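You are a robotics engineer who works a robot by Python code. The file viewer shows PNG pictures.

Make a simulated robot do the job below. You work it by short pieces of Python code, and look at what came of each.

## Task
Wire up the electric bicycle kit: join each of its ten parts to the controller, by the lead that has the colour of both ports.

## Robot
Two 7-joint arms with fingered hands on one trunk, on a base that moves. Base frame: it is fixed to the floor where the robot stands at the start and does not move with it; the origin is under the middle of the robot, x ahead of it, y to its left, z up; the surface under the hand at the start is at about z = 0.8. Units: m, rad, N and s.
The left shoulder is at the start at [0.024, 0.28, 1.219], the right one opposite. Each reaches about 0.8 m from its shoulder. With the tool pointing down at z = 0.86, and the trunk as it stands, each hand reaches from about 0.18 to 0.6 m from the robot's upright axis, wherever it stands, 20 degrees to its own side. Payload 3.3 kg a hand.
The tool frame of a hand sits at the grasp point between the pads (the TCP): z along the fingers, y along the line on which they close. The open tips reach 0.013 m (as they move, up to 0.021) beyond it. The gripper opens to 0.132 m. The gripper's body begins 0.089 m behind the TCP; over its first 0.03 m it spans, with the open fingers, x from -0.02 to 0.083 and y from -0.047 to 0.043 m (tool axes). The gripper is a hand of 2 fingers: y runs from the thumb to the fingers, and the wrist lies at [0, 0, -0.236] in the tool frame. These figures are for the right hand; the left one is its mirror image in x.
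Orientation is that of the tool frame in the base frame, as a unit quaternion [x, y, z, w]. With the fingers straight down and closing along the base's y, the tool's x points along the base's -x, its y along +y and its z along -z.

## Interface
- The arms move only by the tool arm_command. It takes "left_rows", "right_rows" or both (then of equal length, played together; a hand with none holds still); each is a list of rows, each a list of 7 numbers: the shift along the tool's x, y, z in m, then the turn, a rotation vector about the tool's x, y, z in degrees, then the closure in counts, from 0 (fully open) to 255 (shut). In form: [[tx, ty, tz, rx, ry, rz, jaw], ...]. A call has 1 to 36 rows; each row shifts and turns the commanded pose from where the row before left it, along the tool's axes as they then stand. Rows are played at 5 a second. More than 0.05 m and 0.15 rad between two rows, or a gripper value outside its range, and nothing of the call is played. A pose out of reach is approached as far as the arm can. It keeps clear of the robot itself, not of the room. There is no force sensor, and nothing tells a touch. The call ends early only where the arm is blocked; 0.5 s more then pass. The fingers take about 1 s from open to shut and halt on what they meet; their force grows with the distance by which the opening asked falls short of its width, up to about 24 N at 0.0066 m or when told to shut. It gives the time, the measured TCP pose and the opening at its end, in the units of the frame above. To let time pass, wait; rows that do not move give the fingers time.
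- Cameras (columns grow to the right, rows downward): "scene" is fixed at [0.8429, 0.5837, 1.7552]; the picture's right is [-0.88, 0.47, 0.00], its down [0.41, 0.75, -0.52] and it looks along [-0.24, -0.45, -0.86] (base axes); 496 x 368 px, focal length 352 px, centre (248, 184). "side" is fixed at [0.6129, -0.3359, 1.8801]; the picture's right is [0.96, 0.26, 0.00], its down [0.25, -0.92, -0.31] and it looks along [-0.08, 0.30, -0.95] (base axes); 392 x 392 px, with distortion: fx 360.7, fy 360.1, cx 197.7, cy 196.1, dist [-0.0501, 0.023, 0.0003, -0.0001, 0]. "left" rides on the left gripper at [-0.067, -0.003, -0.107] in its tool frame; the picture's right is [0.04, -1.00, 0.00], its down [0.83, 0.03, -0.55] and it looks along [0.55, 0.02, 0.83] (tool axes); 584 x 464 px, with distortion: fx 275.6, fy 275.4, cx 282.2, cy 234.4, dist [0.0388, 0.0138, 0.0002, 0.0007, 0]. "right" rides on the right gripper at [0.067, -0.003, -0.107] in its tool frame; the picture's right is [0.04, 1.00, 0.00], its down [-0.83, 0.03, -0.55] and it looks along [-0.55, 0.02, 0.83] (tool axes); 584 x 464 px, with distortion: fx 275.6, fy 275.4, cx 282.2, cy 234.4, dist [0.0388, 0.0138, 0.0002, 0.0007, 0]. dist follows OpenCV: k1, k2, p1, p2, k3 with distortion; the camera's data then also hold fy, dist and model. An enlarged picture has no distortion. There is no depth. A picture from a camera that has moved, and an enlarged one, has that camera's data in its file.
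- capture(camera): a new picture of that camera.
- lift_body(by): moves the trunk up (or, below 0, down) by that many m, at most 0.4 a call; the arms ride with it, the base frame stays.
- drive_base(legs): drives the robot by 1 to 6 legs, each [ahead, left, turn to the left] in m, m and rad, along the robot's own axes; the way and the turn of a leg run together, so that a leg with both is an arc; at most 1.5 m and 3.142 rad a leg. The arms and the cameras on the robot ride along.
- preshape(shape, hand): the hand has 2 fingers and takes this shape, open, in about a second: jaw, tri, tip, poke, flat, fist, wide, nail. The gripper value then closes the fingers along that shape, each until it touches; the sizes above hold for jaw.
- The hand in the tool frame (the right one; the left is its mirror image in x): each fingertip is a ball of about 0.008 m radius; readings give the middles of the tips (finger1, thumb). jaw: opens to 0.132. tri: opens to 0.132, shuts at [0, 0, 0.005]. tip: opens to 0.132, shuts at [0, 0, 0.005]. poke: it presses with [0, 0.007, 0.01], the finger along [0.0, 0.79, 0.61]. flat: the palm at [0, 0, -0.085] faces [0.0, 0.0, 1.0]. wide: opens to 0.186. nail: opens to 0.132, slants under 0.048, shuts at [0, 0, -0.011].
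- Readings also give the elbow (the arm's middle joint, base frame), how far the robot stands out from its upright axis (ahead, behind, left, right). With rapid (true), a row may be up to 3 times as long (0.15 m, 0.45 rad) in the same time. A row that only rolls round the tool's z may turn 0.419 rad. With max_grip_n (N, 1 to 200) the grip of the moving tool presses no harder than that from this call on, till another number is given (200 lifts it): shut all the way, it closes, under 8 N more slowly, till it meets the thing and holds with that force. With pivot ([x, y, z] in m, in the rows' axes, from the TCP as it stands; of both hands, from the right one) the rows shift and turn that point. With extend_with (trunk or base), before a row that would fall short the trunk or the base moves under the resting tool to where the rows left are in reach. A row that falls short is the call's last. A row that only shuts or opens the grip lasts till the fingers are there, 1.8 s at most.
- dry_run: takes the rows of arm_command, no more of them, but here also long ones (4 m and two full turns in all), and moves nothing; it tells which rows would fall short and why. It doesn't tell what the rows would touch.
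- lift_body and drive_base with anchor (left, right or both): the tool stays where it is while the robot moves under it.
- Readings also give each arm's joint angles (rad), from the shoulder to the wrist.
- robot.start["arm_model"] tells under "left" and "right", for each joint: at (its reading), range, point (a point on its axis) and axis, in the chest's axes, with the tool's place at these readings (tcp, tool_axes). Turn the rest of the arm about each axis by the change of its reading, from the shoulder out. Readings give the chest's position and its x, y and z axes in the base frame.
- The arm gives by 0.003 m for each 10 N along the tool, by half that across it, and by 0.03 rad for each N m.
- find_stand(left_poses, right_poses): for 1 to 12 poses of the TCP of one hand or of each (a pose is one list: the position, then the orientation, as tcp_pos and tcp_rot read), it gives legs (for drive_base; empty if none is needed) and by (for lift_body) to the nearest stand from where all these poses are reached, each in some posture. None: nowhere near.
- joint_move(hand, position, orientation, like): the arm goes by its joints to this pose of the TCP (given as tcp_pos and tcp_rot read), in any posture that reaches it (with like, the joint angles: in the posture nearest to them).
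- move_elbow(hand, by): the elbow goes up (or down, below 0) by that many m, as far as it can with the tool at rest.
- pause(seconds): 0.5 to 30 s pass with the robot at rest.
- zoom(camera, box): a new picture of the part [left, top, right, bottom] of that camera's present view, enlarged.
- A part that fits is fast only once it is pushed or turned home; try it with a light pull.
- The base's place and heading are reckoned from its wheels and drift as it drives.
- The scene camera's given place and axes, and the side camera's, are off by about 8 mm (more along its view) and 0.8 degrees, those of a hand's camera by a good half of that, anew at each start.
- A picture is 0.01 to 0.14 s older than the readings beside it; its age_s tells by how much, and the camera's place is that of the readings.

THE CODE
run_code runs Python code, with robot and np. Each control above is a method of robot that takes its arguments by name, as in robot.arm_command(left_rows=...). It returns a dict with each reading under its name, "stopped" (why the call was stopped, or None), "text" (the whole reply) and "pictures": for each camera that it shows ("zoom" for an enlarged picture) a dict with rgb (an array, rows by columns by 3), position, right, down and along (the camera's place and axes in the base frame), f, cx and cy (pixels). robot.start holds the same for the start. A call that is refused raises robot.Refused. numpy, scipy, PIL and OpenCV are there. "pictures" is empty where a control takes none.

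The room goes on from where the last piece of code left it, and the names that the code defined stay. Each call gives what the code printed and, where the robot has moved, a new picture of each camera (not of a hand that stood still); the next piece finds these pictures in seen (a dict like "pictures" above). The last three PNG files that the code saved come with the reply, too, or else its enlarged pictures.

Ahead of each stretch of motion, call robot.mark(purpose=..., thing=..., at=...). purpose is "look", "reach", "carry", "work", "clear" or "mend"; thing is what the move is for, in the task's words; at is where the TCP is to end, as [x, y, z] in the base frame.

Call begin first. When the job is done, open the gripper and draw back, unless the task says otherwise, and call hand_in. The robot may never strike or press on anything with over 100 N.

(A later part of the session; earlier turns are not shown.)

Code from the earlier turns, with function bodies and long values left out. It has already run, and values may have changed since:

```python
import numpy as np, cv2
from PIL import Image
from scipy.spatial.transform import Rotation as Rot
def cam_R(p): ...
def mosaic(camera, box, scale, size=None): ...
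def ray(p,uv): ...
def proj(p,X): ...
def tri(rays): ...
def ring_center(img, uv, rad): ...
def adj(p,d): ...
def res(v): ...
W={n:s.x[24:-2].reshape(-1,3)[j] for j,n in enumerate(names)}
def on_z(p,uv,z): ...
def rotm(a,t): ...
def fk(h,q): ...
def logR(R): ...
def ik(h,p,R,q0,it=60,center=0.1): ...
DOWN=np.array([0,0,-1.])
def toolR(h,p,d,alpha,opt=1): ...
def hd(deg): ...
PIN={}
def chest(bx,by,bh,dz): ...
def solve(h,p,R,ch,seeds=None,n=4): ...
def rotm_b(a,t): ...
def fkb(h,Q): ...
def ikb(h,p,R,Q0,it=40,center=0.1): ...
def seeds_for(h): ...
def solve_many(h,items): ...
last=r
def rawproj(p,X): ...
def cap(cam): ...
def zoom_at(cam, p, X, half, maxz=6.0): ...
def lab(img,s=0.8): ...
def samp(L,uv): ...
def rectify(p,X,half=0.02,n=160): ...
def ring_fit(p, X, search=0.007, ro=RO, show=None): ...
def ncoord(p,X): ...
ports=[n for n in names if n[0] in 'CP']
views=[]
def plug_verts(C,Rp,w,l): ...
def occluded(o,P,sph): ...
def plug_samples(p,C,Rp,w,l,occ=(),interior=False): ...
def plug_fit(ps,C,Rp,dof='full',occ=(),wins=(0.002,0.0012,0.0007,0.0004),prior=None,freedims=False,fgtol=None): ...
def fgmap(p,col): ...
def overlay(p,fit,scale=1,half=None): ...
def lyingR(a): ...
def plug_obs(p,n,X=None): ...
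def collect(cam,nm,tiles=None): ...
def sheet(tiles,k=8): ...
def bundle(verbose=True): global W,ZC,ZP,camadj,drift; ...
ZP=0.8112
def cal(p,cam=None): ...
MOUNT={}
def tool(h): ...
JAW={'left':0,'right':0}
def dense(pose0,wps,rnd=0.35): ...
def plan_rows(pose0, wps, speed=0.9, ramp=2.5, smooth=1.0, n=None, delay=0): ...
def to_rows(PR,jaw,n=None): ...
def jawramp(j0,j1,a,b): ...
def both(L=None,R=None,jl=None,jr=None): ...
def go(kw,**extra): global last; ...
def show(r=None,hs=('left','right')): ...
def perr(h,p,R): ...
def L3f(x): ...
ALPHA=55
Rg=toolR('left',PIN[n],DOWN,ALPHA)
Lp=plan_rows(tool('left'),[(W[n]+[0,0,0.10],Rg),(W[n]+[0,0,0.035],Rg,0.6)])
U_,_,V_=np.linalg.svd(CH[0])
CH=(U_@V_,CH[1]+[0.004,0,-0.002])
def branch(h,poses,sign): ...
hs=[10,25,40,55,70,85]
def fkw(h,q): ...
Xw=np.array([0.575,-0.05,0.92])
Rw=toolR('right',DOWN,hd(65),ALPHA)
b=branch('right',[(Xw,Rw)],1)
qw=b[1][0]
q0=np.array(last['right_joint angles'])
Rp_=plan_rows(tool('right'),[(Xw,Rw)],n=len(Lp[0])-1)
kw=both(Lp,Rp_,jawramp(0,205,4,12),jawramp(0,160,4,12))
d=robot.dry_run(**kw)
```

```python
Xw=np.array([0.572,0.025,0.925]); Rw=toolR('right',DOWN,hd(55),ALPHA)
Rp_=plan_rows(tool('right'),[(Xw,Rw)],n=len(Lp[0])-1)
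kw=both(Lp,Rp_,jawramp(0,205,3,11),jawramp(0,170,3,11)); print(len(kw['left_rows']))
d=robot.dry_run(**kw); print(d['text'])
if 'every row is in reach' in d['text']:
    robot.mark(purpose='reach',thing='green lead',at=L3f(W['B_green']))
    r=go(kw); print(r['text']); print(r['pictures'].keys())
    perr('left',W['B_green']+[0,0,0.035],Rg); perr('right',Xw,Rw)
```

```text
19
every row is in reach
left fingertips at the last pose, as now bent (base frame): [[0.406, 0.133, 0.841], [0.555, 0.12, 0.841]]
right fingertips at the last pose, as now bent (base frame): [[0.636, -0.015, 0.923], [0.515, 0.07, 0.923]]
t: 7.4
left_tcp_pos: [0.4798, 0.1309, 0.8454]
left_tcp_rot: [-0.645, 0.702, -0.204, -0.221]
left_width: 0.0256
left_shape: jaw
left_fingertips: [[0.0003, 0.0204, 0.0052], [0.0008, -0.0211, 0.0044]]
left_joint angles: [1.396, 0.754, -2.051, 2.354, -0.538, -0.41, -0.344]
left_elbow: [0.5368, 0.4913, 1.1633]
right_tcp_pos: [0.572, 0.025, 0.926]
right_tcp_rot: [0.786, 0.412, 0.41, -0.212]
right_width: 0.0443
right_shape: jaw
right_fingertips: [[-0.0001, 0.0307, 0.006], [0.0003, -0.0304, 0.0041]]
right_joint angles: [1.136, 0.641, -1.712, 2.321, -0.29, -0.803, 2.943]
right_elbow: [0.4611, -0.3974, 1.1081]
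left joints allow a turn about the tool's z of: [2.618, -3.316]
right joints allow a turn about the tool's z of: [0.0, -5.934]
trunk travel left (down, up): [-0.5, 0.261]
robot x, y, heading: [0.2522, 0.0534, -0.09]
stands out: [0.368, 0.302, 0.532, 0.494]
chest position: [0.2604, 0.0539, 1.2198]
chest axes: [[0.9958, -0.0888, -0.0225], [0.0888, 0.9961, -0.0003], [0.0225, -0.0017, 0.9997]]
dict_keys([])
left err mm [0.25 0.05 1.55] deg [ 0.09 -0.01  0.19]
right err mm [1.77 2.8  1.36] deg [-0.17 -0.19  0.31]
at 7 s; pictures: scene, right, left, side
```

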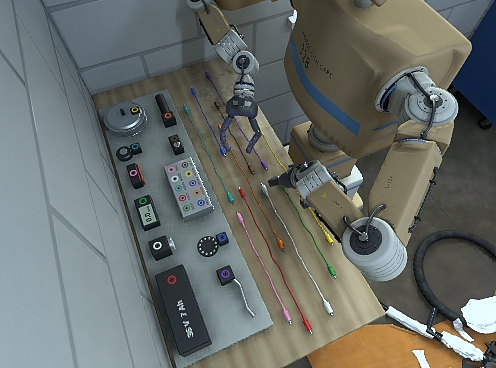

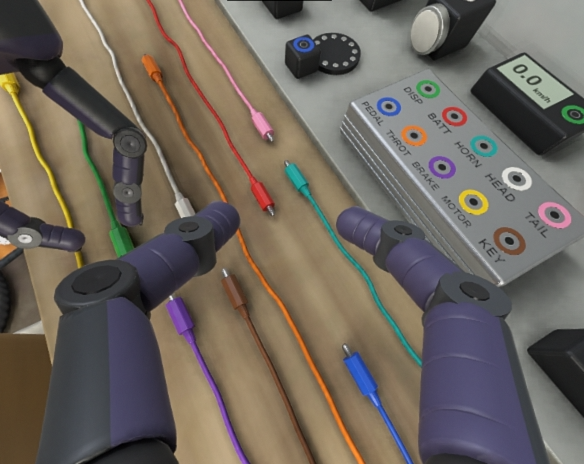

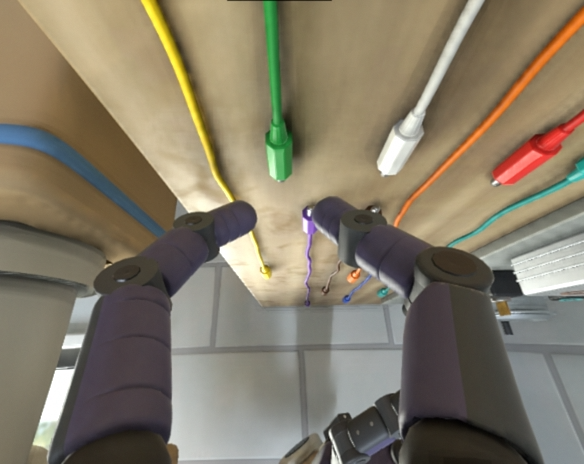

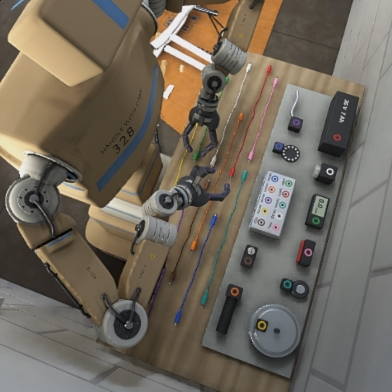

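```python
def rd(h,r=None):
    r=r or last; return np.array(r[h+'_tcp_pos']),Rot.from_quat(r[h+'_tcp_rot']).as_matrix()
for h in('left','right'):
    for p in(seen[h],cap(h),cap(h)):
        x,Rt=rd(h); print(h,np.round(Rt.T@(p['position']-x)*1000,2),np.round(logR(MOUNT[h][0].T@Rt.T@cam_R(p))*1000,1),p['position'],p['age_s'])
    print(last[h+'_tcp_pos'],last[h+'_tcp_rot'])
def collect(cam,nm,tiles=None,search=0.006):
    p0=cap(cam); pa=cal(p0,cam); ob={}
    for n in nm:
        uv,d=rawproj(pa,W[n]); H,Wd=p0['rgb'].shape[:2]
        if d<0.05 or not(12<uv[0]<Wd-12 and 12<uv[1]<H-12): continue
        z=cal(zoom_at(cam,pa,W[n],0.03),cam)
        if n[0] in 'CP':
            o=ring_fit(z,W[n],search)
            if o and o['n']>130 and abs(o['s']-1)<0.04 and o['rms']<0.09: ob[n]=ncoord(z,o['X'])
        else:
            o,q=plug_obs(z,n); good=o['inl']>40 and o['inl']>0.65*o['n']
            if good: ob[n]=ncoord(z,o['C'])
            if tiles is not None:
                t=overlay(q,o,0.6); cv2.putText(t,f"{n} {o['inl']}/{o['n']}",(2,12),0,0.4,(255,255,0)); tiles.append(t)
    return dict(cam=cam,old=False,pos=np.array(p0['position']),R=cam_R(p0),obs=ob,sig=0.35/1600,tcp=rd(cam) if cam in('left','right') else None)
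tiles=[]
nv=[collect('right',ports+['B_red','A_teal','B_pink','A_blue','A_purple','A_brown','A_orange'],tiles),collect('left',['B_green','B_white','B_red'],tiles)]
for v in nv: print(list(v['obs']))
Image.fromarray(sheet(tiles,5)).save('a.png')
pr=cal(cap('right'),'right'); ps_=cal(cap('side'),'side'); pl=cal(cap('left'),'left')
xl,Rl=rd('left'); xr,Rr=rd('right')
za=cal(zoom_at('right',pr,xl-0.04*Rl[:,2],0.08)); zb=cal(zoom_at('side',ps_,xr-0.05*Rr[:,2],0.1)); zc=cal(zoom_at('side',ps_,xl-0.05*Rl[:,2],0.1))
def marks(p,pts,S=1):
    im=cv2.resize(p['rgb'],None,fx=S,fy=S,interpolation=cv2.INTER_CUBIC)
    for X,rad in pts:
        u=(proj(p,X)+0.5)*S-0.5; d=(X-p['position'])@cam_R(p)[:,2]
        cv2.circle(im,(int(u[0]*16),int(u[1]*16)),int(max(1.5,rad*p['f']/d*S)*16),(255,255,0),1,cv2.LINE_AA,4)
    return im
def tips(h,r=None):
    x,R=rd(h,r); return [(x+R@np.array(t),0.008) for t in (r or last)[h+'_fingertips']]
Image.fromarray(np.hstack([marks(zb,tips('right'),2),marks(zc,tips('left'),2)])).save('b.png')
zd=cal(zoom_at('left',pl,xl+0.005*Rl[:,2],0.04))
Image.fromarray(np.hstack([marks(za,tips('left'))[:460],marks(zd,tips('left'))[:460]])).save('c.png')
```

```text
left [ -66.62   -3.72 -105.17] [ 1.9 -1.1 -1. ] [0.493 0.245 0.893] 0.121
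left [ -66.62   -3.72 -105.17] [ 1.9 -1.1 -1. ] [0.493 0.245 0.893] 0.121
left [ -66.62   -3.72 -105.17] [ 1.9 -1.1 -1. ] [0.493 0.245 0.893] 0.121
[0.4798, 0.1309, 0.8454] [-0.645, 0.702, -0.204, -0.221]
right [  67.89   -2.43 -106.81] [ 0.3 -0.9 -1.9] [ 0.542 -0.013  1.043] 0.105
right [  67.89   -2.43 -106.81] [ 0.3 -0.9 -1.9] [ 0.542 -0.013  1.043] 0.105
right [  67.89   -2.43 -106.81] [ 0.3 -0.9 -1.9] [ 0.542 -0.013  1.043] 0.105
[0.572, 0.025, 0.926] [0.786, 0.412, 0.41, -0.212]
['C_blue', 'C_orange', 'C_purple', 'C_yellow', 'C_brown', 'C_green', 'C_red', 'C_teal', 'C_white', 'C_pink', 'P_blue', 'B_red', 'A_teal', 'B_pink', 'A_blue', 'A_purple', 'A_brown', 'A_orange']
['B_green', 'B_white', 'B_red']
at 7 s; pictures: a.png, b.png, c.png
```

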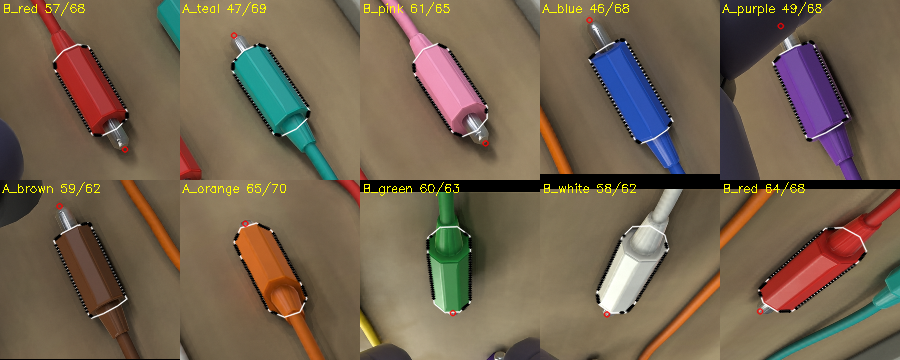

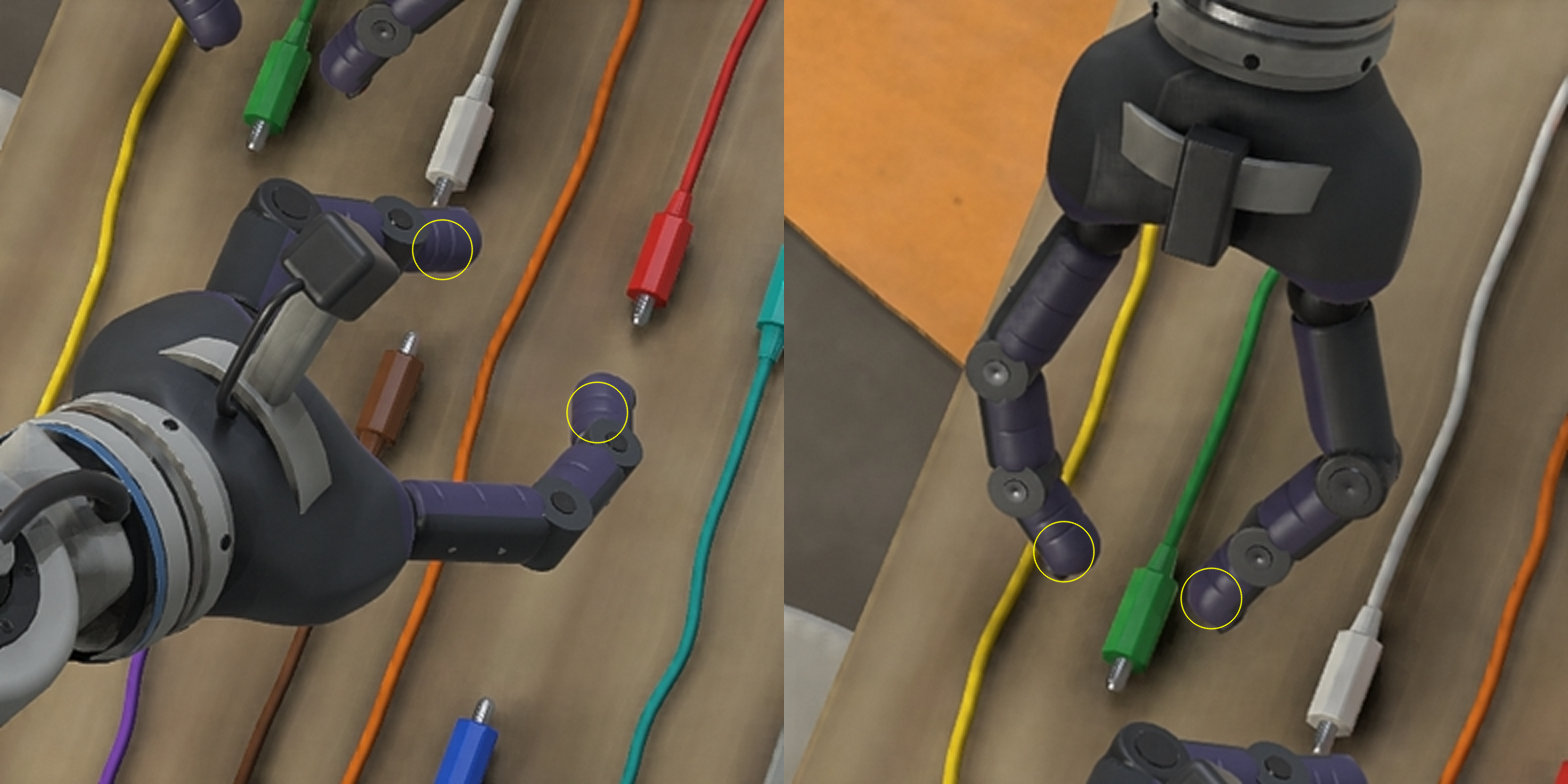

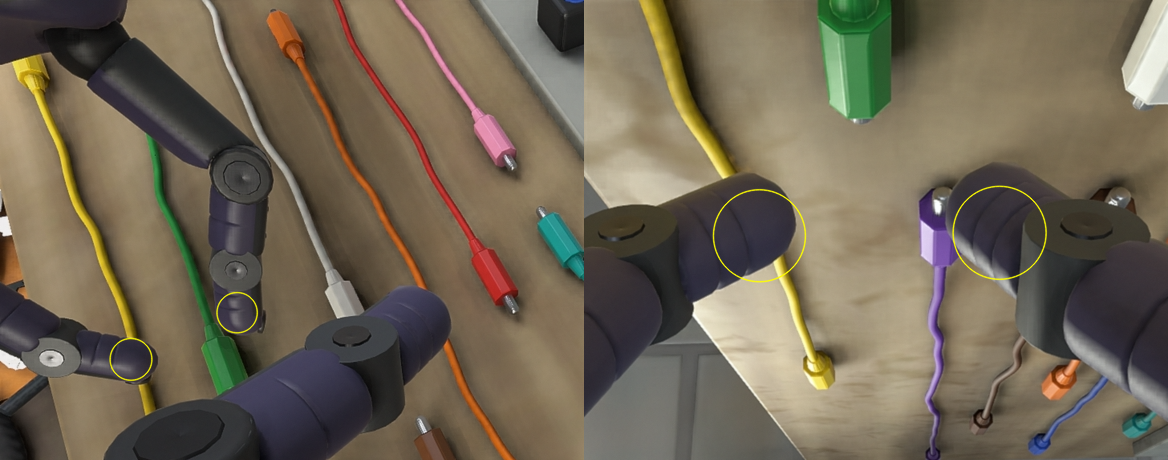

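```python
views+=nv
def rq(p,q): return np.array(p),Rot.from_quat(q).as_matrix()
views[2]['tcp']=rd('right',robot.start); views[3]['tcp']=rd('left',robot.start)
views[4]['tcp']=rq([0.6278,-0.1061,1.0488],[0.044,0.999,-0.002,0.0]); views[5]['tcp']=rq([0.6195,0.2345,1.1563],[0.044,0.999,-0.001,0.0])
for v in views:
    if v['cam'] in('left','right'): v['gpos'],v['gR']=v['pos'].copy(),v['R'].copy()
for h in('left','right'):
    vs=[v for v in views if v['cam']==h]
    MOUNT[h]=(Rot.from_matrix([v['tcp'][1].T@v['gR'] for v in vs]).mean().as_matrix(),np.array([0.067*(1 if h=='right' else -1),-0.003,-0.107]))
def set_src(w):
    for v in views:
        if v['cam'] in('left','right'):
            x,R=v['tcp']; Rm,tm=MOUNT[v['cam']]; p=x+R@tm; Rc_=R@Rm
            v['pos']=p*w+v['gpos']*(1-w); v['R']=Rc_@Rot.from_rotvec((1-w)*logR(Rc_.T@v['gR'])).as_matrix()
for w in(0,1):
    set_src(w); print('source',w); bundle()
print(W['B_green'])
```

```text
source 0
cost 31.5 401 drift [-0.321  1.447 -0.706] ZP 0.8067 +- 0.0009 ZC 0.8529
side [-1.384  2.162  0.688  1.801 -1.474  0.918] [1.394 1.013 1.791 0.904 1.204 1.385]
scene [-2.486 -4.428  1.278 -6.005  3.649  2.969] [1.404 1.093 1.793 0.783 1.251 1.207]
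right [-3.375 -0.911  4.066  0.068  3.383 -3.111] [0.323 0.291 0.861 0.775 0.75  1.358]
left [-2.436  3.293  0.042  3.626  2.021 -4.711] [0.588 1.07  0.712 2.16  1.388 1.334]
rms [0.73, 0.33, 0.45, 0.13, 0.16, 0.36, 0.3, 0.18]
[[-0.098  0.027  0.213 -0.038 -0.609  0.182]
 [ 0.096 -0.019  0.079 -0.261 -0.505  0.156]
 [ 0.084  0.063 -0.425 -0.322  0.427  0.907]
 [ 0.011  0.195  0.073  0.18   0.161 -0.159]
 [-0.215 -0.052  0.087  0.411  0.197 -0.845]
 [ 0.123 -0.188 -0.03  -0.074  0.309  0.179]]
source 1
cost 30.8 401 drift [ 2.314 -0.151 -0.494] ZP 0.8053 +- 0.0009 ZC 0.8512
side [-1.098  3.523  6.461  1.898 -1.381  1.636] [1.39  1.009 1.785 0.903 1.205 1.386]
scene [-3.833 -4.382  7.451 -6.078  4.051  3.562] [1.4   1.089 1.787 0.784 1.252 1.207]
right [-2.189 -0.546  5.312  0.06   3.19  -2.33 ] [0.322 0.29  0.859 0.776 0.75  1.358]
left [-0.546  1.35   4.156  5.324  1.155 -4.614] [0.582 1.068 0.71  2.165 1.379 1.334]
rms [0.73, 0.33, 0.44, 0.13, 0.15, 0.23, 0.31, 0.16]
[[-0.014 -0.048  0.123 -0.562 -0.876  0.282]
 [ 0.027  0.047  0.051  0.222 -0.152 -0.258]
 [-0.181  0.05   0.178  1.051  0.775 -0.006]
 [ 0.069 -0.01  -0.002 -0.391 -0.277  0.183]
 [ 0.074  0.132 -0.361  0.145  0.176  0.245]
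 [ 0.023 -0.138  0.024 -0.093  0.401  0.159]]
[0.479 0.128 0.805]
at 7 s; pictures: none, as the robot has not moved
```

```python
WSRC=0.6
set_src(WSRC); bundle()
def est(h):
    # present tool pose from the TCP reading and the camera's given pose
    x,R=rd(h); p=cap(h); Rm,tm=MOUNT[h]; Rg_=cam_R(p)@Rm.T
    R2=R@Rot.from_rotvec((1-WSRC)*logR(R.T@Rg_)).as_matrix()
    return (x+R@tm)*WSRC+np.array(p['position'])*(1-WSRC)-R2@tm,R2
def calh(p,h,pose):
    x,R=pose; Rm,tm=MOUNT[h]; q=dict(p); q['position']=x+R@tm; q['right'],q['down'],q['along']=(R@Rm).T
    return cal(q,h)
EL,ER=est('left'),est('right'); print(EL[0],ER[0])
def tipsP(h,pose): return [(pose[0]+pose[1]@np.array(t),0.008) for t in last[h+'_fingertips']]
pr=calh(cap('right'),'right',ER); ps_=cal(cap('side'),'side'); pl=calh(cap('left'),'left',EL); pc_=cal(cap('scene'),'scene')
za=calh(zoom_at('right',pr,xl-0.04*Rl[:,2],0.08),'right',ER); zb=cal(zoom_at('side',ps_,xr-0.05*Rr[:,2],0.1)); zc=cal(zoom_at('side',ps_,xl-0.05*Rl[:,2],0.1))
zd=calh(zoom_at('left',pl,xl+0.005*Rl[:,2],0.03),'left',EL); ze=calh(zoom_at('right',pr,xr+0.005*Rr[:,2],0.04),'right',ER)
zf=cal(zoom_at('scene',pc_,xr-0.03*Rr[:,2],0.08))
Image.fromarray(np.vstack([np.hstack([marks(za,tipsP('left',EL))[:460],marks(zd,tipsP('left',EL))[:460]]),np.hstack([marks(ze,tipsP('right',ER))[:460],cv2.resize(marks(zf,tipsP('right',ER)),(584,460))])])).save('c.png')
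Image.fromarray(np.hstack([marks(zb,tipsP('right',ER),1.5),marks(zc,tipsP('left',EL),1.5)])).save('b.png')
def on_tool(p,uv,pose,xt):
    o,d=ray(p,uv); o=pose[1].T@(o-pose[0]); d=pose[1].T@d; return np.round((o+d*(xt-o[0])/d[0])*1000,1)
for uv in[(996,371),(1015,491),(1257,555),(1350,487),(1090,228),(1328,300)]: print(on_tool(zc,((uv[0]-784)/2,uv[1]/2),EL,0.009))
for uv in[(291,204),(398,219),(616,443),(563,502)]: print(on_tool(zb,(uv[0]/2,uv[1]/2),ER,0.009))
```

```text
cost 28.5 401 drift [ 1.262  0.489 -0.58 ] ZP 0.8059 +- 0.0009 ZC 0.8519
side [-1.212  2.978  4.157  1.859 -1.42   1.346] [1.391 1.01  1.787 0.903 1.204 1.385]
scene [-3.293 -4.403  4.988 -6.048  3.889  3.321] [1.401 1.09  1.789 0.783 1.252 1.207]
right [-2.664 -0.692  4.812  0.064  3.268 -2.646] [0.323 0.29  0.859 0.775 0.75  1.358]
left [-1.303  2.134  2.513  4.651  1.509 -4.652] [0.584 1.069 0.711 2.163 1.382 1.334]
rms [0.73, 0.33, 0.44, 0.12, 0.15, 0.27, 0.3, 0.17]
[[-0.047 -0.018  0.159 -0.352 -0.77   0.243]
 [ 0.054  0.021  0.062  0.03  -0.294 -0.093]
 [-0.075  0.055 -0.064  0.503  0.636  0.36 ]
 [ 0.046  0.073  0.029 -0.164 -0.102  0.047]
 [-0.042  0.058 -0.182  0.252  0.185 -0.19 ]
 [ 0.063 -0.159  0.003 -0.086  0.364  0.167]]
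[0.48  0.13  0.845] [0.572 0.025 0.926]
[  9.   45.7 -45.8]
[  9.   34.5 -13.7]
[  9.  -31.8 -18.2]
[  9.  -50.9 -45.7]
[  9.   29.1 -92.7]
[  9.  -33.7 -93.9]
[  9.  -55.9 -40.7]
[  9.  -39.8 -12.4]
[ 9.  43.7 -8.8]
[  9.   50.8 -40.6]
at 7 s; pictures: c.png, b.png
```

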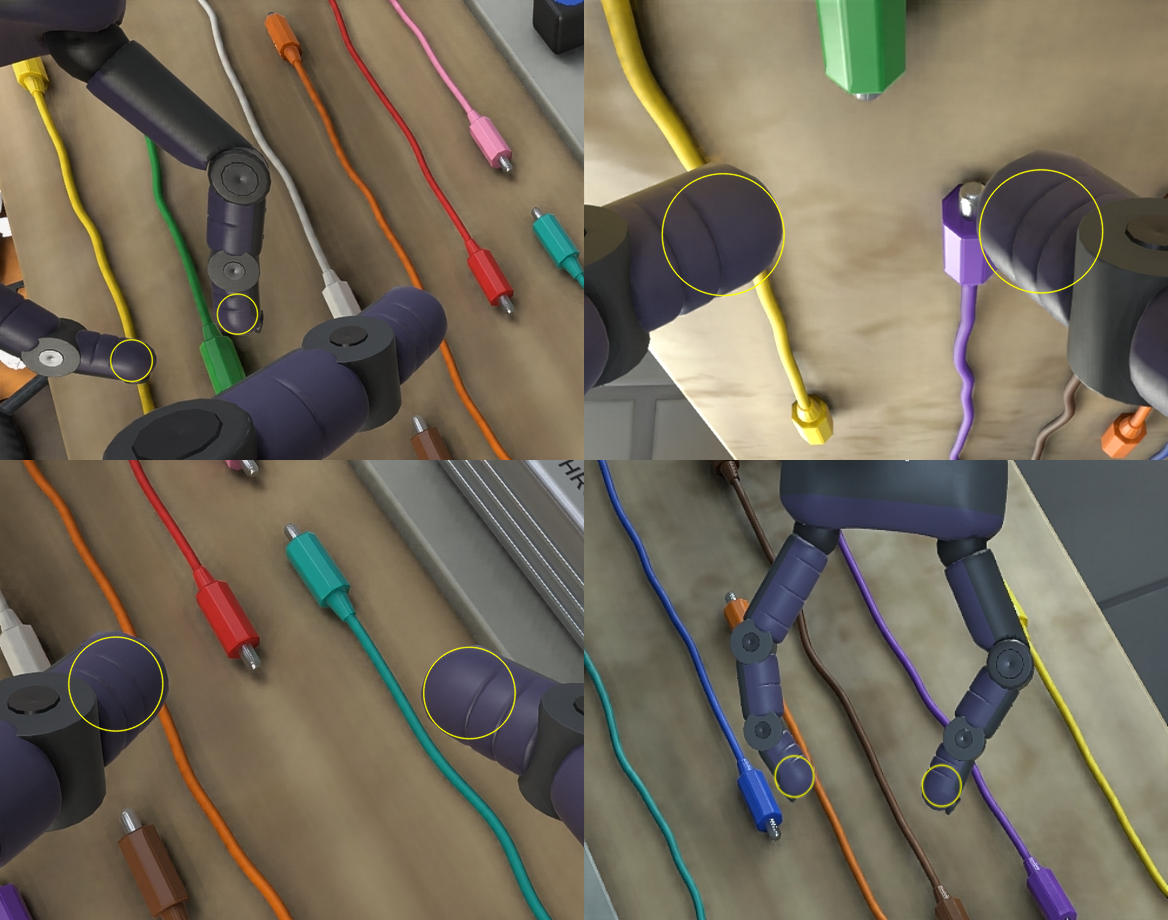

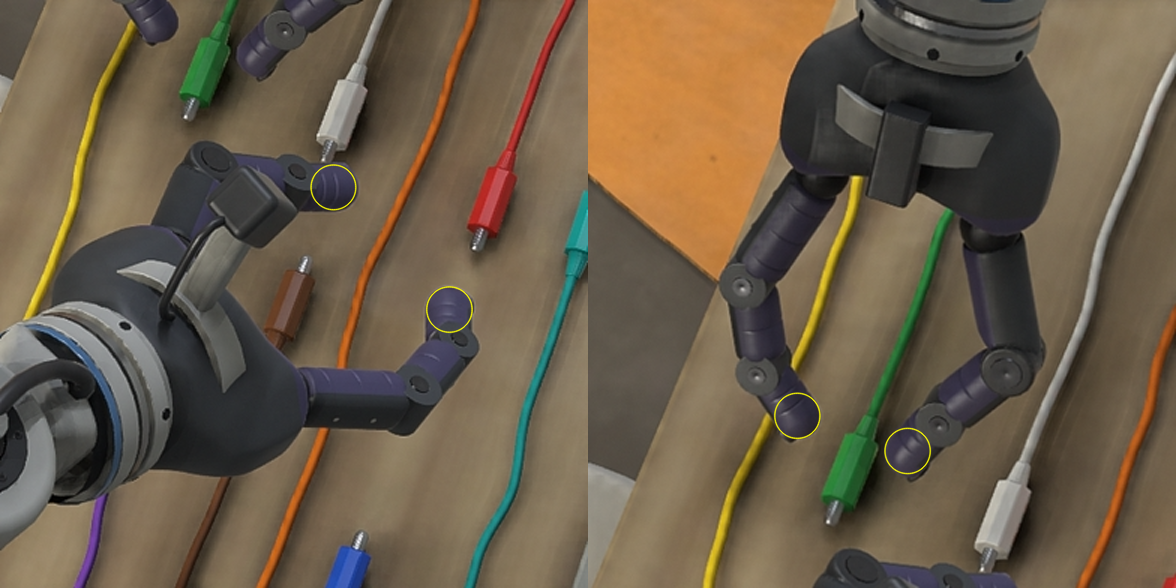

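```python
def pick_pose(h,n,dz=0.0):
    R=toolR(h,PIN[n],DOWN,ALPHA); ball=W[n]-0.003*PIN[n]; ball[2]=ZP-0.006+0.008+dz
    return ball-0.005*R[:,2],R
Xp,Rg=pick_pose('left','B_green',-0.0003); print(Xp)
Lp=plan_rows(EL,[(Xp+[0,0,0.01],Rg,0.4),(Xp,Rg,0.12)],ramp=1.5)
kw=both(Lp,None,205); kw['left_rows']+=[[0]*6+[255.0]]
print(len(kw['left_rows']))
r=go(kw); show(hs=['left'])
EL=est('left'); print((EL[0]-Xp)*1000, np.degrees(logR(EL[1]@Rg.T)))
pl=calh(cap('left'),'left',EL); zd=calh(zoom_at('left',pl,EL[0]+0.005*EL[1][:,2],0.03),'left',EL)
ER=est('right'); pr=calh(cap('right'),'right',ER); za=calh(zoom_at('right',pr,EL[0],0.03),'right',ER)
zc=cal(zoom_at('side',cal(cap('side'),'side'),EL[0],0.03))
Image.fromarray(np.hstack([marks(zd,tipsP('left',EL))[:460],za['rgb'][:460],cv2.resize(zc['rgb'],(460,460))])).save('a.png')
```

```text
[0.479 0.134 0.812]
6
left [0.4815, 0.1323, 0.816] w 0.0136 tips [[0.0002, 0.0145, 0.005], [-0.0008, -0.0175, 0.0047]] q [1.295, 0.759, -2.063, 2.264, -0.464, -0.408, -0.489] elb [0.533, 0.495, 1.1389]
t 9.4
[ 2.983 -2.569  4.241] [-0.16  -0.433 -0.188]
at 10 s; pictures: scene, left, side, a.png
```

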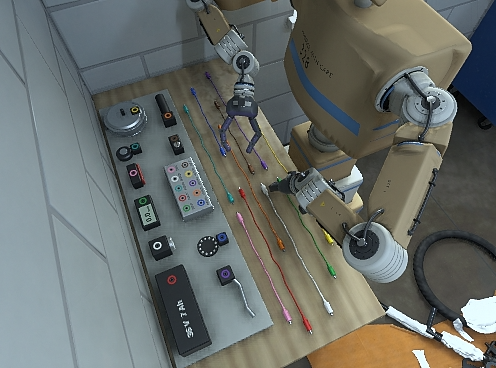

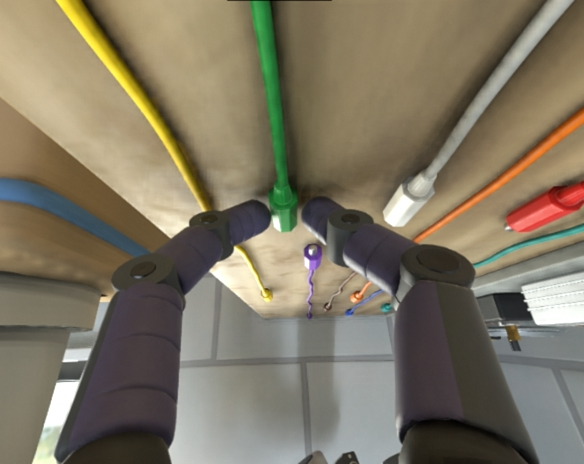

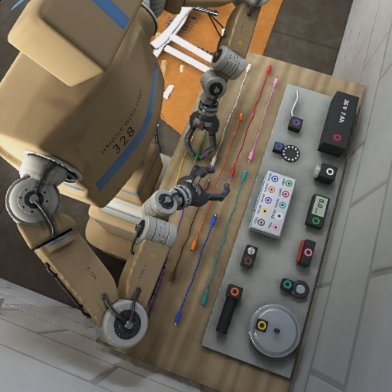

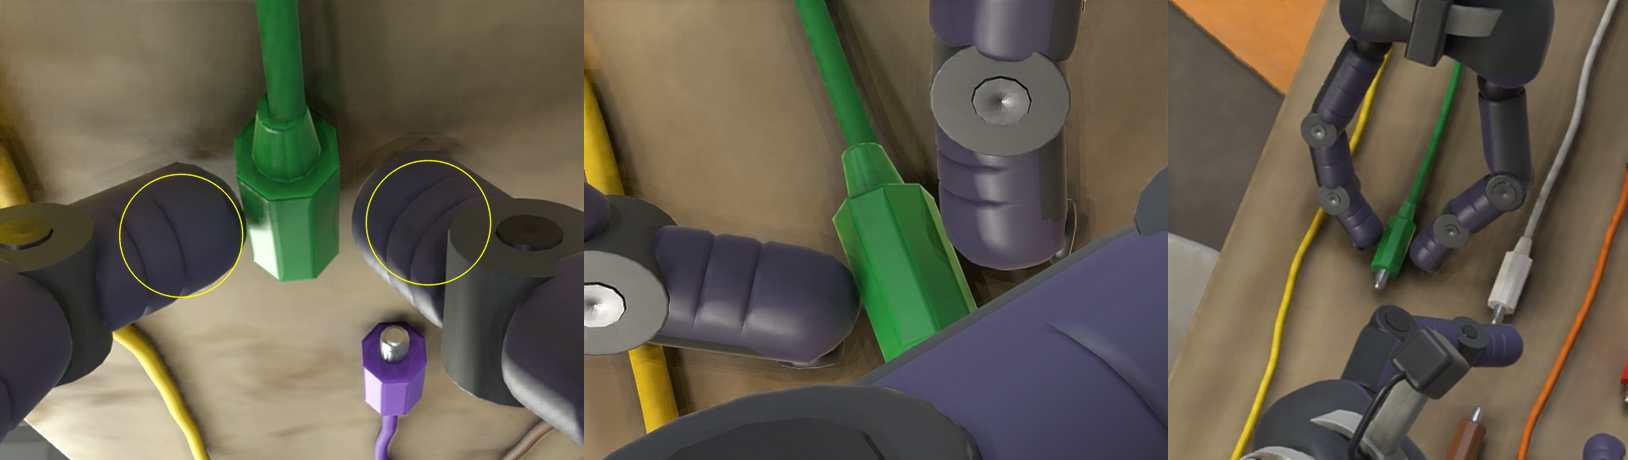

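```python
def finger_occ(h,pose,r=None,rad=0.0095):
    t=np.array((r or last)[h+'_fingertips']); x,R=pose; out=[]
    for tip,j1,j2 in((t[0],[0,0.0145,-0.0185],[0,0.028,-0.05]),(t[1],[0,-0.012,-0.0225],[0,-0.033,-0.05])):
        pts=[tip+np.array(j1)*s for s in np.linspace(0,1,6)]+[tip+np.array(j1)+(np.array(j2)-j1)*s for s in np.linspace(0.2,1,5)]
        out+=[(x+R@p,rad if k<4 else 0.013,False) for k,p in enumerate(pts)]
    return out
ps=[fgmap(zd,'green')]
o=plug_fit(ps,W['B_green']+[0.002,0,0],lyingR(PIN['B_green']),occ=finger_occ('left',EL))
print(o['C'],o['R'][:,2],o['inl'],o['n'],o['sd']*1000)
o2=plug_fit([fgmap(zc,'green'),zd],o['C'],o['R'],occ=finger_occ('left',EL)); print(o2['C'],o2['R'][:,2],o2['R'][:,1],o2['inl'],o2['n'],o2['sd']*1000)
print([np.round(t[0],4) for t in tipsP('left',EL)])
Image.fromarray(np.hstack([overlay(zd,o,1.5),overlay(zd,o2,1.5),overlay(zc,o2,1.5)])).save('a.png')
v=collect('left',['B_white','B_red','A_purple']); print(v['obs'].keys())
for n in v['obs']:
    d=cam_R(pl)@np.r_[v['obs'][n],1]; t=(W[n]-pl['position'])@d/(d@d); print(n,(pl['position']+t*d-W[n])*1000)
zs=zoom_at('scene',cal(cap('scene'),'scene'),EL[0],0.03); zz=zoom_at('right',pr,EL[0]+0.008*EL[1][:,2],0.01,10)
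Image.fromarray(np.hstack([cv2.resize(zs['rgb'],(620,460)),zz['rgb'][:460]])).save('b.png')
```

```text
[0.482 0.13  0.808] [-0.079 -0.997 -0.013] 48 49 [ 0.053  0.219  0.393  7.527  3.626 24.663]
[0.481 0.127 0.807] [-0.079 -0.996  0.029] [0.097 0.021 0.995] 60 111 [ 0.06   0.101  0.159  9.431  5.88  18.889]
[array([0.467, 0.13 , 0.812]), array([0.499, 0.128, 0.812])]
dict_keys(['B_white', 'B_red', 'A_purple'])
B_white [ 0.754 -0.157  0.881]
B_red [ 0.392 -0.075  0.918]
A_purple [ 1.095 -0.363  1.214]
at 10 s; pictures: a.png, b.png
```

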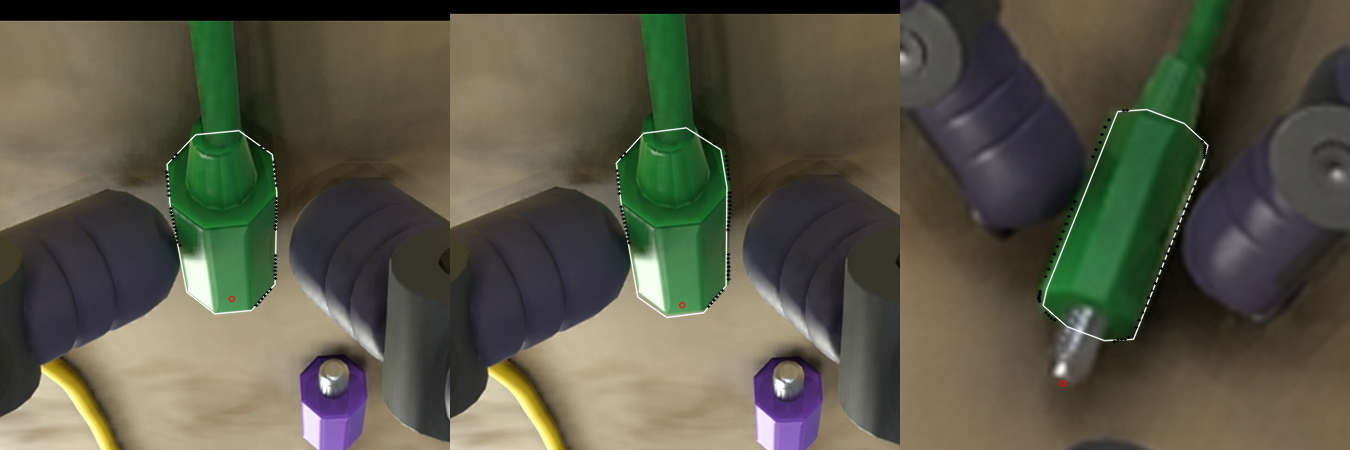

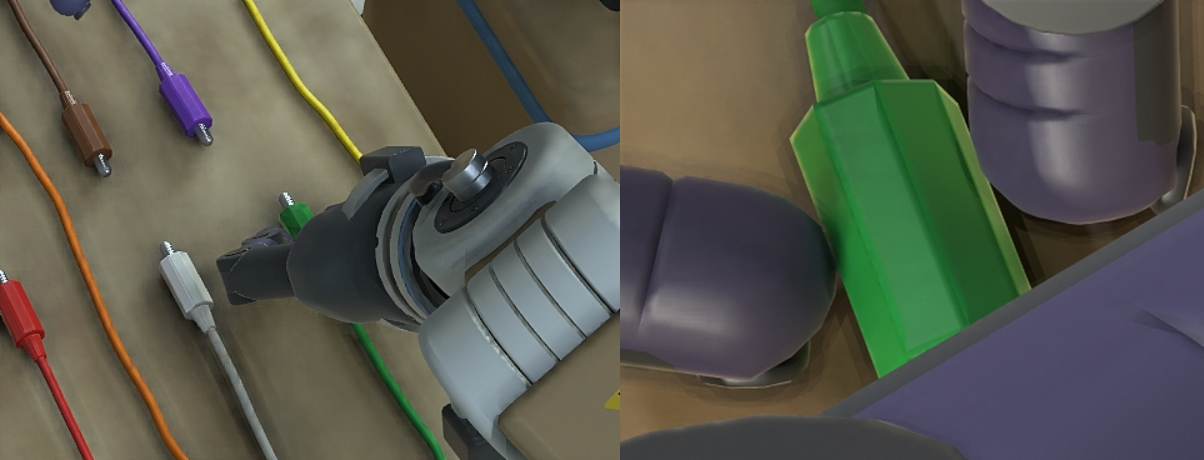

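```python
def shift_rows(R,d,n,jaw): return [[float(x) for x in R.T@np.array(d)/n]+[0,0,0,float(jaw)] for _ in range(n)]
r=go(dict(left_rows=shift_rows(Rg,[0,0,0.003],3,255))); show(hs=['left'])
def inhand(h,col,C0,R0,extra=(),draw=True,wins=(0.003,0.002,0.0012,0.0007,0.0004),prior=None):
    E=est(h); p=calh(cap(h),h,E); z=calh(zoom_at(h,p,E[0]+0.005*E[1][:,2],0.022),h,E); fgmap(z,col)
    o=plug_fit([z]+list(extra),E[0]+E[1]@C0,E[1]@R0,occ=finger_occ(h,E),wins=wins,prior=prior)
    o['Ct']=E[1].T@(o['C']-E[0]); o['Rt']=E[1].T@o['R']; o['E']=E; o['z']=z
    a=o['Rt'][:,2]; sg=1 if h=='right' else -1
    print(h,'plug in tool mm',np.round(o['Ct']*1000,2),'alpha',round(np.degrees(np.arctan2(-sg*a[0],a[2])),1),'out',round(np.degrees(a[1]),1),'roll',round(np.degrees(np.arcsin(o['Rt'][1,1])),1),o['inl'],o['n'],'sd',np.round(o['sd']*1000,2))
    return o
EL=est('left')
o=inhand('left','green',EL[1].T@(o['C']-EL[0]),EL[1].T@o['R'])
print(o['C'],(EL[0]-Xp)*1000)
Image.fromarray(overlay(o['z'],o,2)).save('a.png')
```

```text
left [0.4781, 0.1316, 0.8164] w 0.0091 tips [[0.0006, 0.0067, 0.0034], [0.0, -0.0074, 0.0013]] q [1.304, 0.761, -2.061, 2.271, -0.473, -0.398, -0.478] elb [0.5323, 0.4956, 1.1433]
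t 10.6
left plug in tool mm [-15.09  -0.24   3.12] alpha 19.6 out 1.3 roll -2.1 24 28 sd [ 0.06  1.06  1.68 16.55 10.15 56.87]
[0.48  0.142 0.805] [ 0.144 -2.184  4.577]
at 11 s; pictures: scene, side, a.png
```

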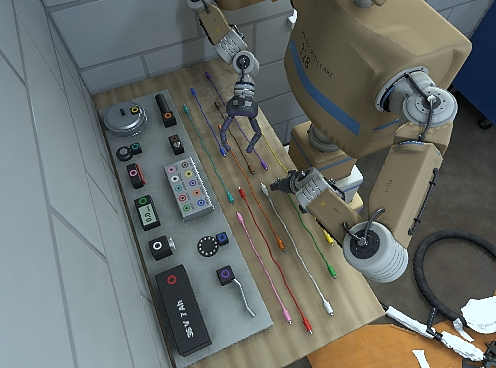

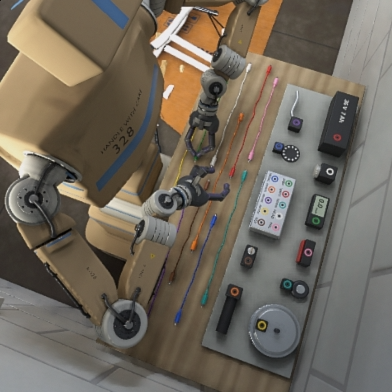

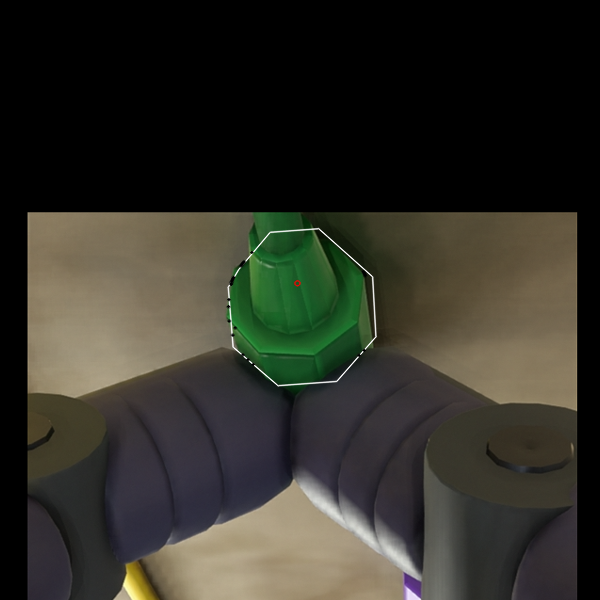

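```python
ER=est('right'); pr=calh(cap('right'),'right',ER); za=calh(zoom_at('right',pr,EL[0],0.03),'right',ER)
zc=cal(zoom_at('side',cal(cap('side'),'side'),EL[0],0.03))
pl=calh(cap('left'),'left',EL); zd=calh(zoom_at('left',pl,EL[0]+[0,0,-0.008],0.03),'left',EL)
Image.fromarray(np.hstack([zd['rgb'][:460],za['rgb'][:460],cv2.resize(zc['rgb'],(460,460))])).save('a.png')
```

```text
at 11 s; pictures: a.png
```

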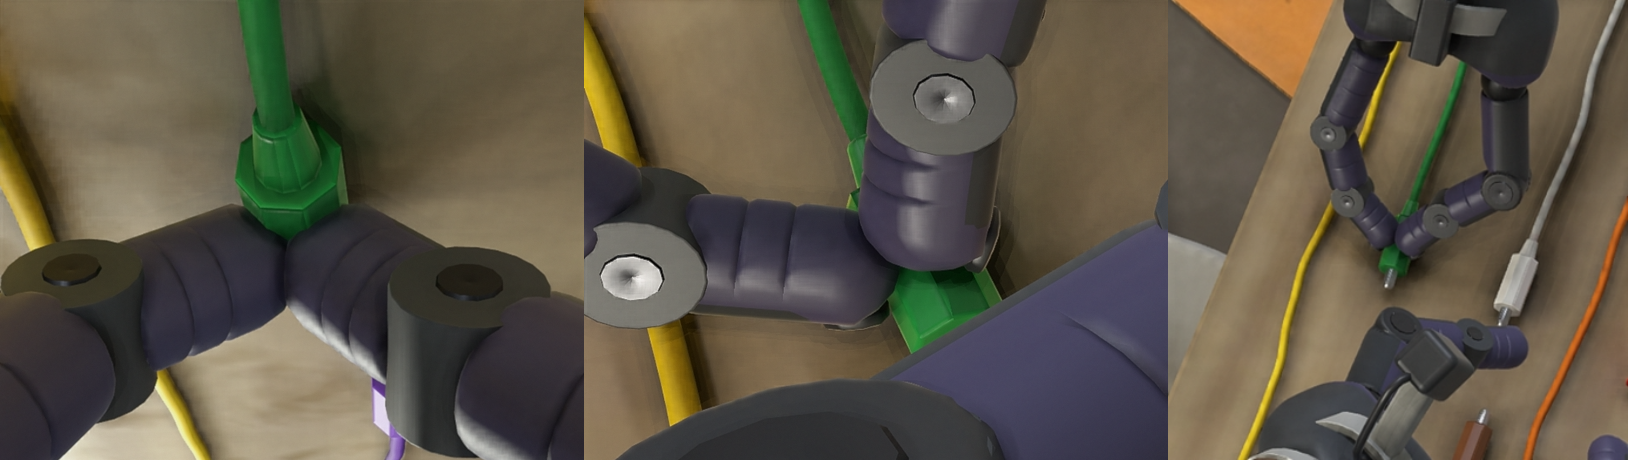

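```python
robot.mark(purpose='mend',thing='green lead',at=L3f(Xp+[0,0,0.025]))
rows=[[0]*6+[212.0]]+shift_rows(Rg,[0,0,0.022],3,212)
r=go(dict(left_rows=rows))
last=robot.preshape(shape='nail',hand='left'); JAW['left']=0; show(hs=['left'])
r=go(dict(left_rows=[[0]*6+[210.0]])); show(hs=['left'])
EL=est('left'); ER=est('right'); pr=calh(cap('right'),'right',ER); za=calh(zoom_at('right',pr,EL[0]-0.01*EL[1][:,2],0.04),'right',ER)
zc=cal(zoom_at('side',cal(cap('side'),'side'),EL[0]-0.02*EL[1][:,2],0.03))
pl=calh(cap('left'),'left',EL); zd=calh(zoom_at('left',pl,EL[0]+[0,0,-0.008],0.04),'left',EL)
Image.fromarray(np.hstack([marks(zd,tipsP('left',EL))[:460],marks(za,tipsP('left',EL))[:460],cv2.resize(marks(zc,tipsP('left',EL)),(460,460))])).save('a.png')
```

```text
left [0.4775, 0.1316, 0.8362] w 0.1315 tips [[-0.0005, 0.0723, 0.0065], [-0.0005, -0.0738, 0.005]] q [1.37, 0.759, -2.065, 2.328, -0.511, -0.405, -0.396] elb [0.5354, 0.4948, 1.1584]
t 13.3
left [0.4775, 0.1316, 0.8362] w 0.0227 tips [[-0.0002, 0.0185, -0.012], [-0.0005, -0.0195, -0.0118]] q [1.37, 0.759, -2.065, 2.328, -0.511, -0.405, -0.396] elb [0.5354, 0.4948, 1.1584]
t 16.0
at 16 s; pictures: scene, left, side, a.png
```

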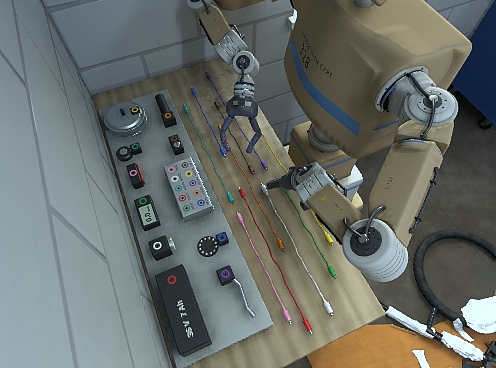

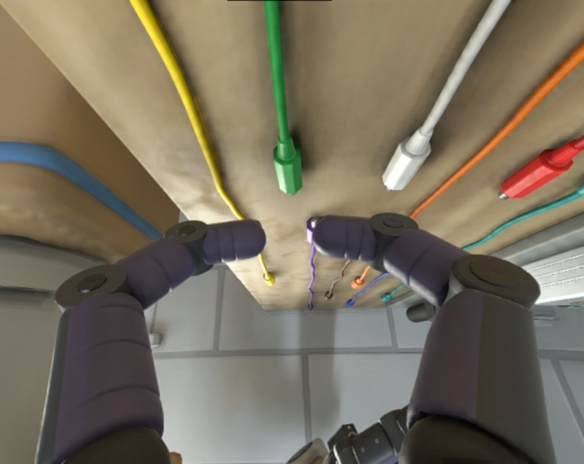

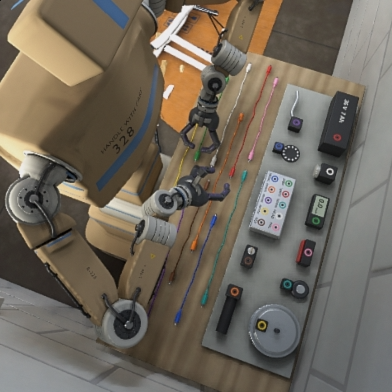

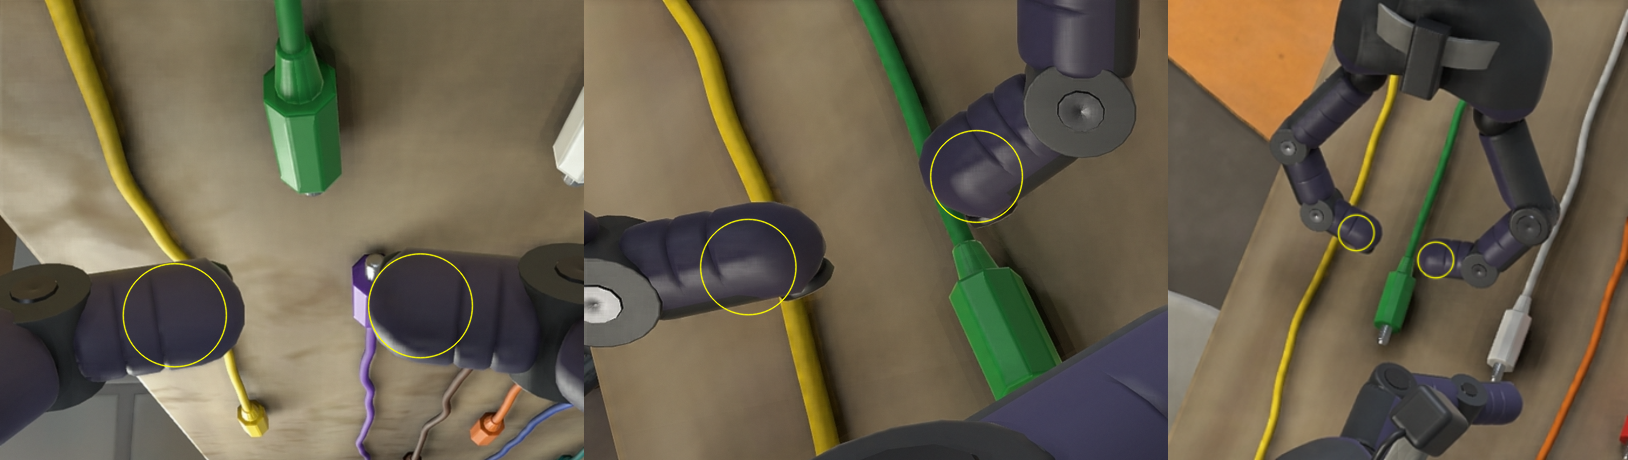

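```python
fgmap(zd,'green')
o=plug_fit([zd],W['B_green']+[0.001,0,0],lyingR(PIN['B_green']),prior=np.array([0.004,0.001,0.004,0.01,0.1,0.4]),wins=(0.004,0.002,0.0012,0.0007,0.0004))
print(o['C'],o['R'][:,2],o['R'][:,1],o['inl'],o['n'],o['sd']*1000); ov=overlay(zd,o,1.5)
C=o['C']; a=o['R'][:,2].copy(); a[2]=0; a/=np.linalg.norm(a)
Rg=toolR('left',a,DOWN,ALPHA); ball=C-0.006*a+[0,0,0.0052]; Xp=ball+0.012*Rg[:,2]; print(Xp)
if o['inl']>45:
    Lp=plan_rows(EL,[(Xp+[0,0,0.008],Rg,0.4),(Xp,Rg,0.12)],ramp=1.5)
    r=go(both(Lp,None,210)); show(hs=['left']); print((est('left')[0]-Xp)*1000)
    r=go(dict(left_rows=[[0]*6+[255.0]]),max_grip_n=5); show(hs=['left']); print((est('left')[0]-Xp)*1000)
    r=go(dict(left_rows=shift_rows(Rg,[0,0,0.016],2,255))); show(hs=['left'])
    def three(h,X=None,half=0.025):
        E=est(h); X=E[0] if X is None else X; oh='right' if h=='left' else 'left'; E2=est(oh); out=[]
        z=calh(zoom_at(h,calh(cap(h),h,E),X,half),h,E); out.append(z)
        z=zoom_at(oh,calh(cap(oh),oh,E2),X,half)
        if z is not None: out.append(calh(z,oh,E2))
        for c in('side','scene'):
            z=zoom_at(c,cal(cap(c),c),X,half,10)
            if z is not None: out.append(cal(z))
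        return out
    def strip(zs,hh=400): return np.hstack([cv2.resize(z['rgb'] if isinstance(z,dict) else z,None,fx=hh/(z['rgb'] if isinstance(z,dict) else z).shape[0],fy=hh/(z['rgb'] if isinstance(z,dict) else z).shape[0])[:hh] for z in zs])
    zs=three('left'); Image.fromarray(strip([ov]+zs[:3])).save('a.png')
else: Image.fromarray(ov).save('a.png')
```

```text
[0.481 0.131 0.807] [-0.027 -1.    -0.006] [ 0.061 -0.007  0.998] 36 43 [ 0.059  0.448  0.613  8.961  3.795 28.828]
[0.481 0.13  0.802]
at 16 s; pictures: a.png
```

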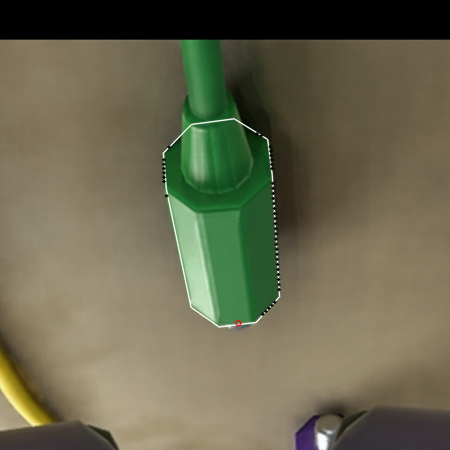

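```python
HS={'blue':(225,22,0.3),'orange':(25,12,0.62),'purple':(272,18,0.45),'yellow':(53,11,0.5),'brown':(17,10,0.3),'green':(125,35,0.15),'red':(0,16,0.35),'teal':(172,28,0.2),'pink':(328,28,0.13)}
def fgmap(p,col):
    if 'L' not in p: p['L']=lab(p['rgb'])
    hsv=cv2.cvtColor(cv2.GaussianBlur(p['rgb'].astype(np.float32)/255,(0,0),0.8),cv2.COLOR_RGB2HSV); h,s,v=hsv[...,0],hsv[...,1],hsv[...,2]
    sig=lambda x:1/(1+np.exp(-np.clip(x,-30,30)))
    if col=='white': F=sig((v-0.5)/0.05)*sig((0.2-s)/0.03)
    else:
        h0,dh,s0=HS[col]; F=sig((dh-np.abs((h-h0+180)%360-180))/1.5)*sig((s-s0)/0.03)*sig((v-0.06)/0.02)
    p['F']=F.astype(np.float32); return p
def three(h,X=None,half=0.025):
    E=est(h); X=E[0] if X is None else X; oh='right' if h=='left' else 'left'; E2=est(oh); out=[]
    z=calh(zoom_at(h,calh(cap(h),h,E),X,half),h,E); out.append(z)
    z=zoom_at(oh,calh(cap(oh),oh,E2),X,half)
    if z is not None: out.append(calh(z,oh,E2))
    for c in('side','scene'):
        z=zoom_at(c,cal(cap(c),c),X,half,10)
        if z is not None: out.append(cal(z))
    return out
def strip(zs,hh=360):
    ims=[z['rgb'] if isinstance(z,dict) else z for z in zs]
    return np.hstack([cv2.resize(i,(int(i.shape[1]*hh/i.shape[0]),hh),interpolation=cv2.INTER_AREA) for i in ims])
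fgmap(zd,'green')
o=plug_fit([zd],o['C'],o['R'],prior=np.array([0.004,0.001,0.004,0.01,0.1,0.4]))
print(o['C'],o['R'][:,2],o['R'][:,1],o['inl'],o['n'],o['sd']*1000); ov=overlay(zd,o,1.5)
C=o['C']; a=o['R'][:,2].copy(); a[2]=0; a/=np.linalg.norm(a)
Rg=toolR('left',a,DOWN,ALPHA); ball=C-0.006*a+[0,0,0.0052]; Xp=ball+0.012*Rg[:,2]; print(Xp)
if np.linalg.norm(Xp-[0.481,0.130,0.802])<0.002:
    robot.mark(purpose='reach',thing='green lead',at=L3f(Xp))
    Lp=plan_rows(EL,[(Xp+[0,0,0.008],Rg,0.4),(Xp,Rg,0.12)],ramp=1.5)
    r=go(both(Lp,None,210)); show(hs=['left']); print((est('left')[0]-Xp)*1000)
    r=go(dict(left_rows=[[0]*6+[255.0]]),max_grip_n=5); show(hs=['left']); print((est('left')[0]-Xp)*1000)
    r=go(dict(left_rows=shift_rows(Rg,[0,0,0.016],2,255))); show(hs=['left'])
    zs=three('left'); Image.fromarray(strip([ov]+zs[:3])).save('a.png')
else: Image.fromarray(ov).save('a.png')
```

```text
[0.481 0.133 0.808] [-0.026 -1.    -0.014] [ 0.012 -0.014  1.   ] 67 70 [ 0.033  0.237  0.436  9.254  2.278 17.047]
[0.481 0.132 0.803]
at 16 s; pictures: a.png
```

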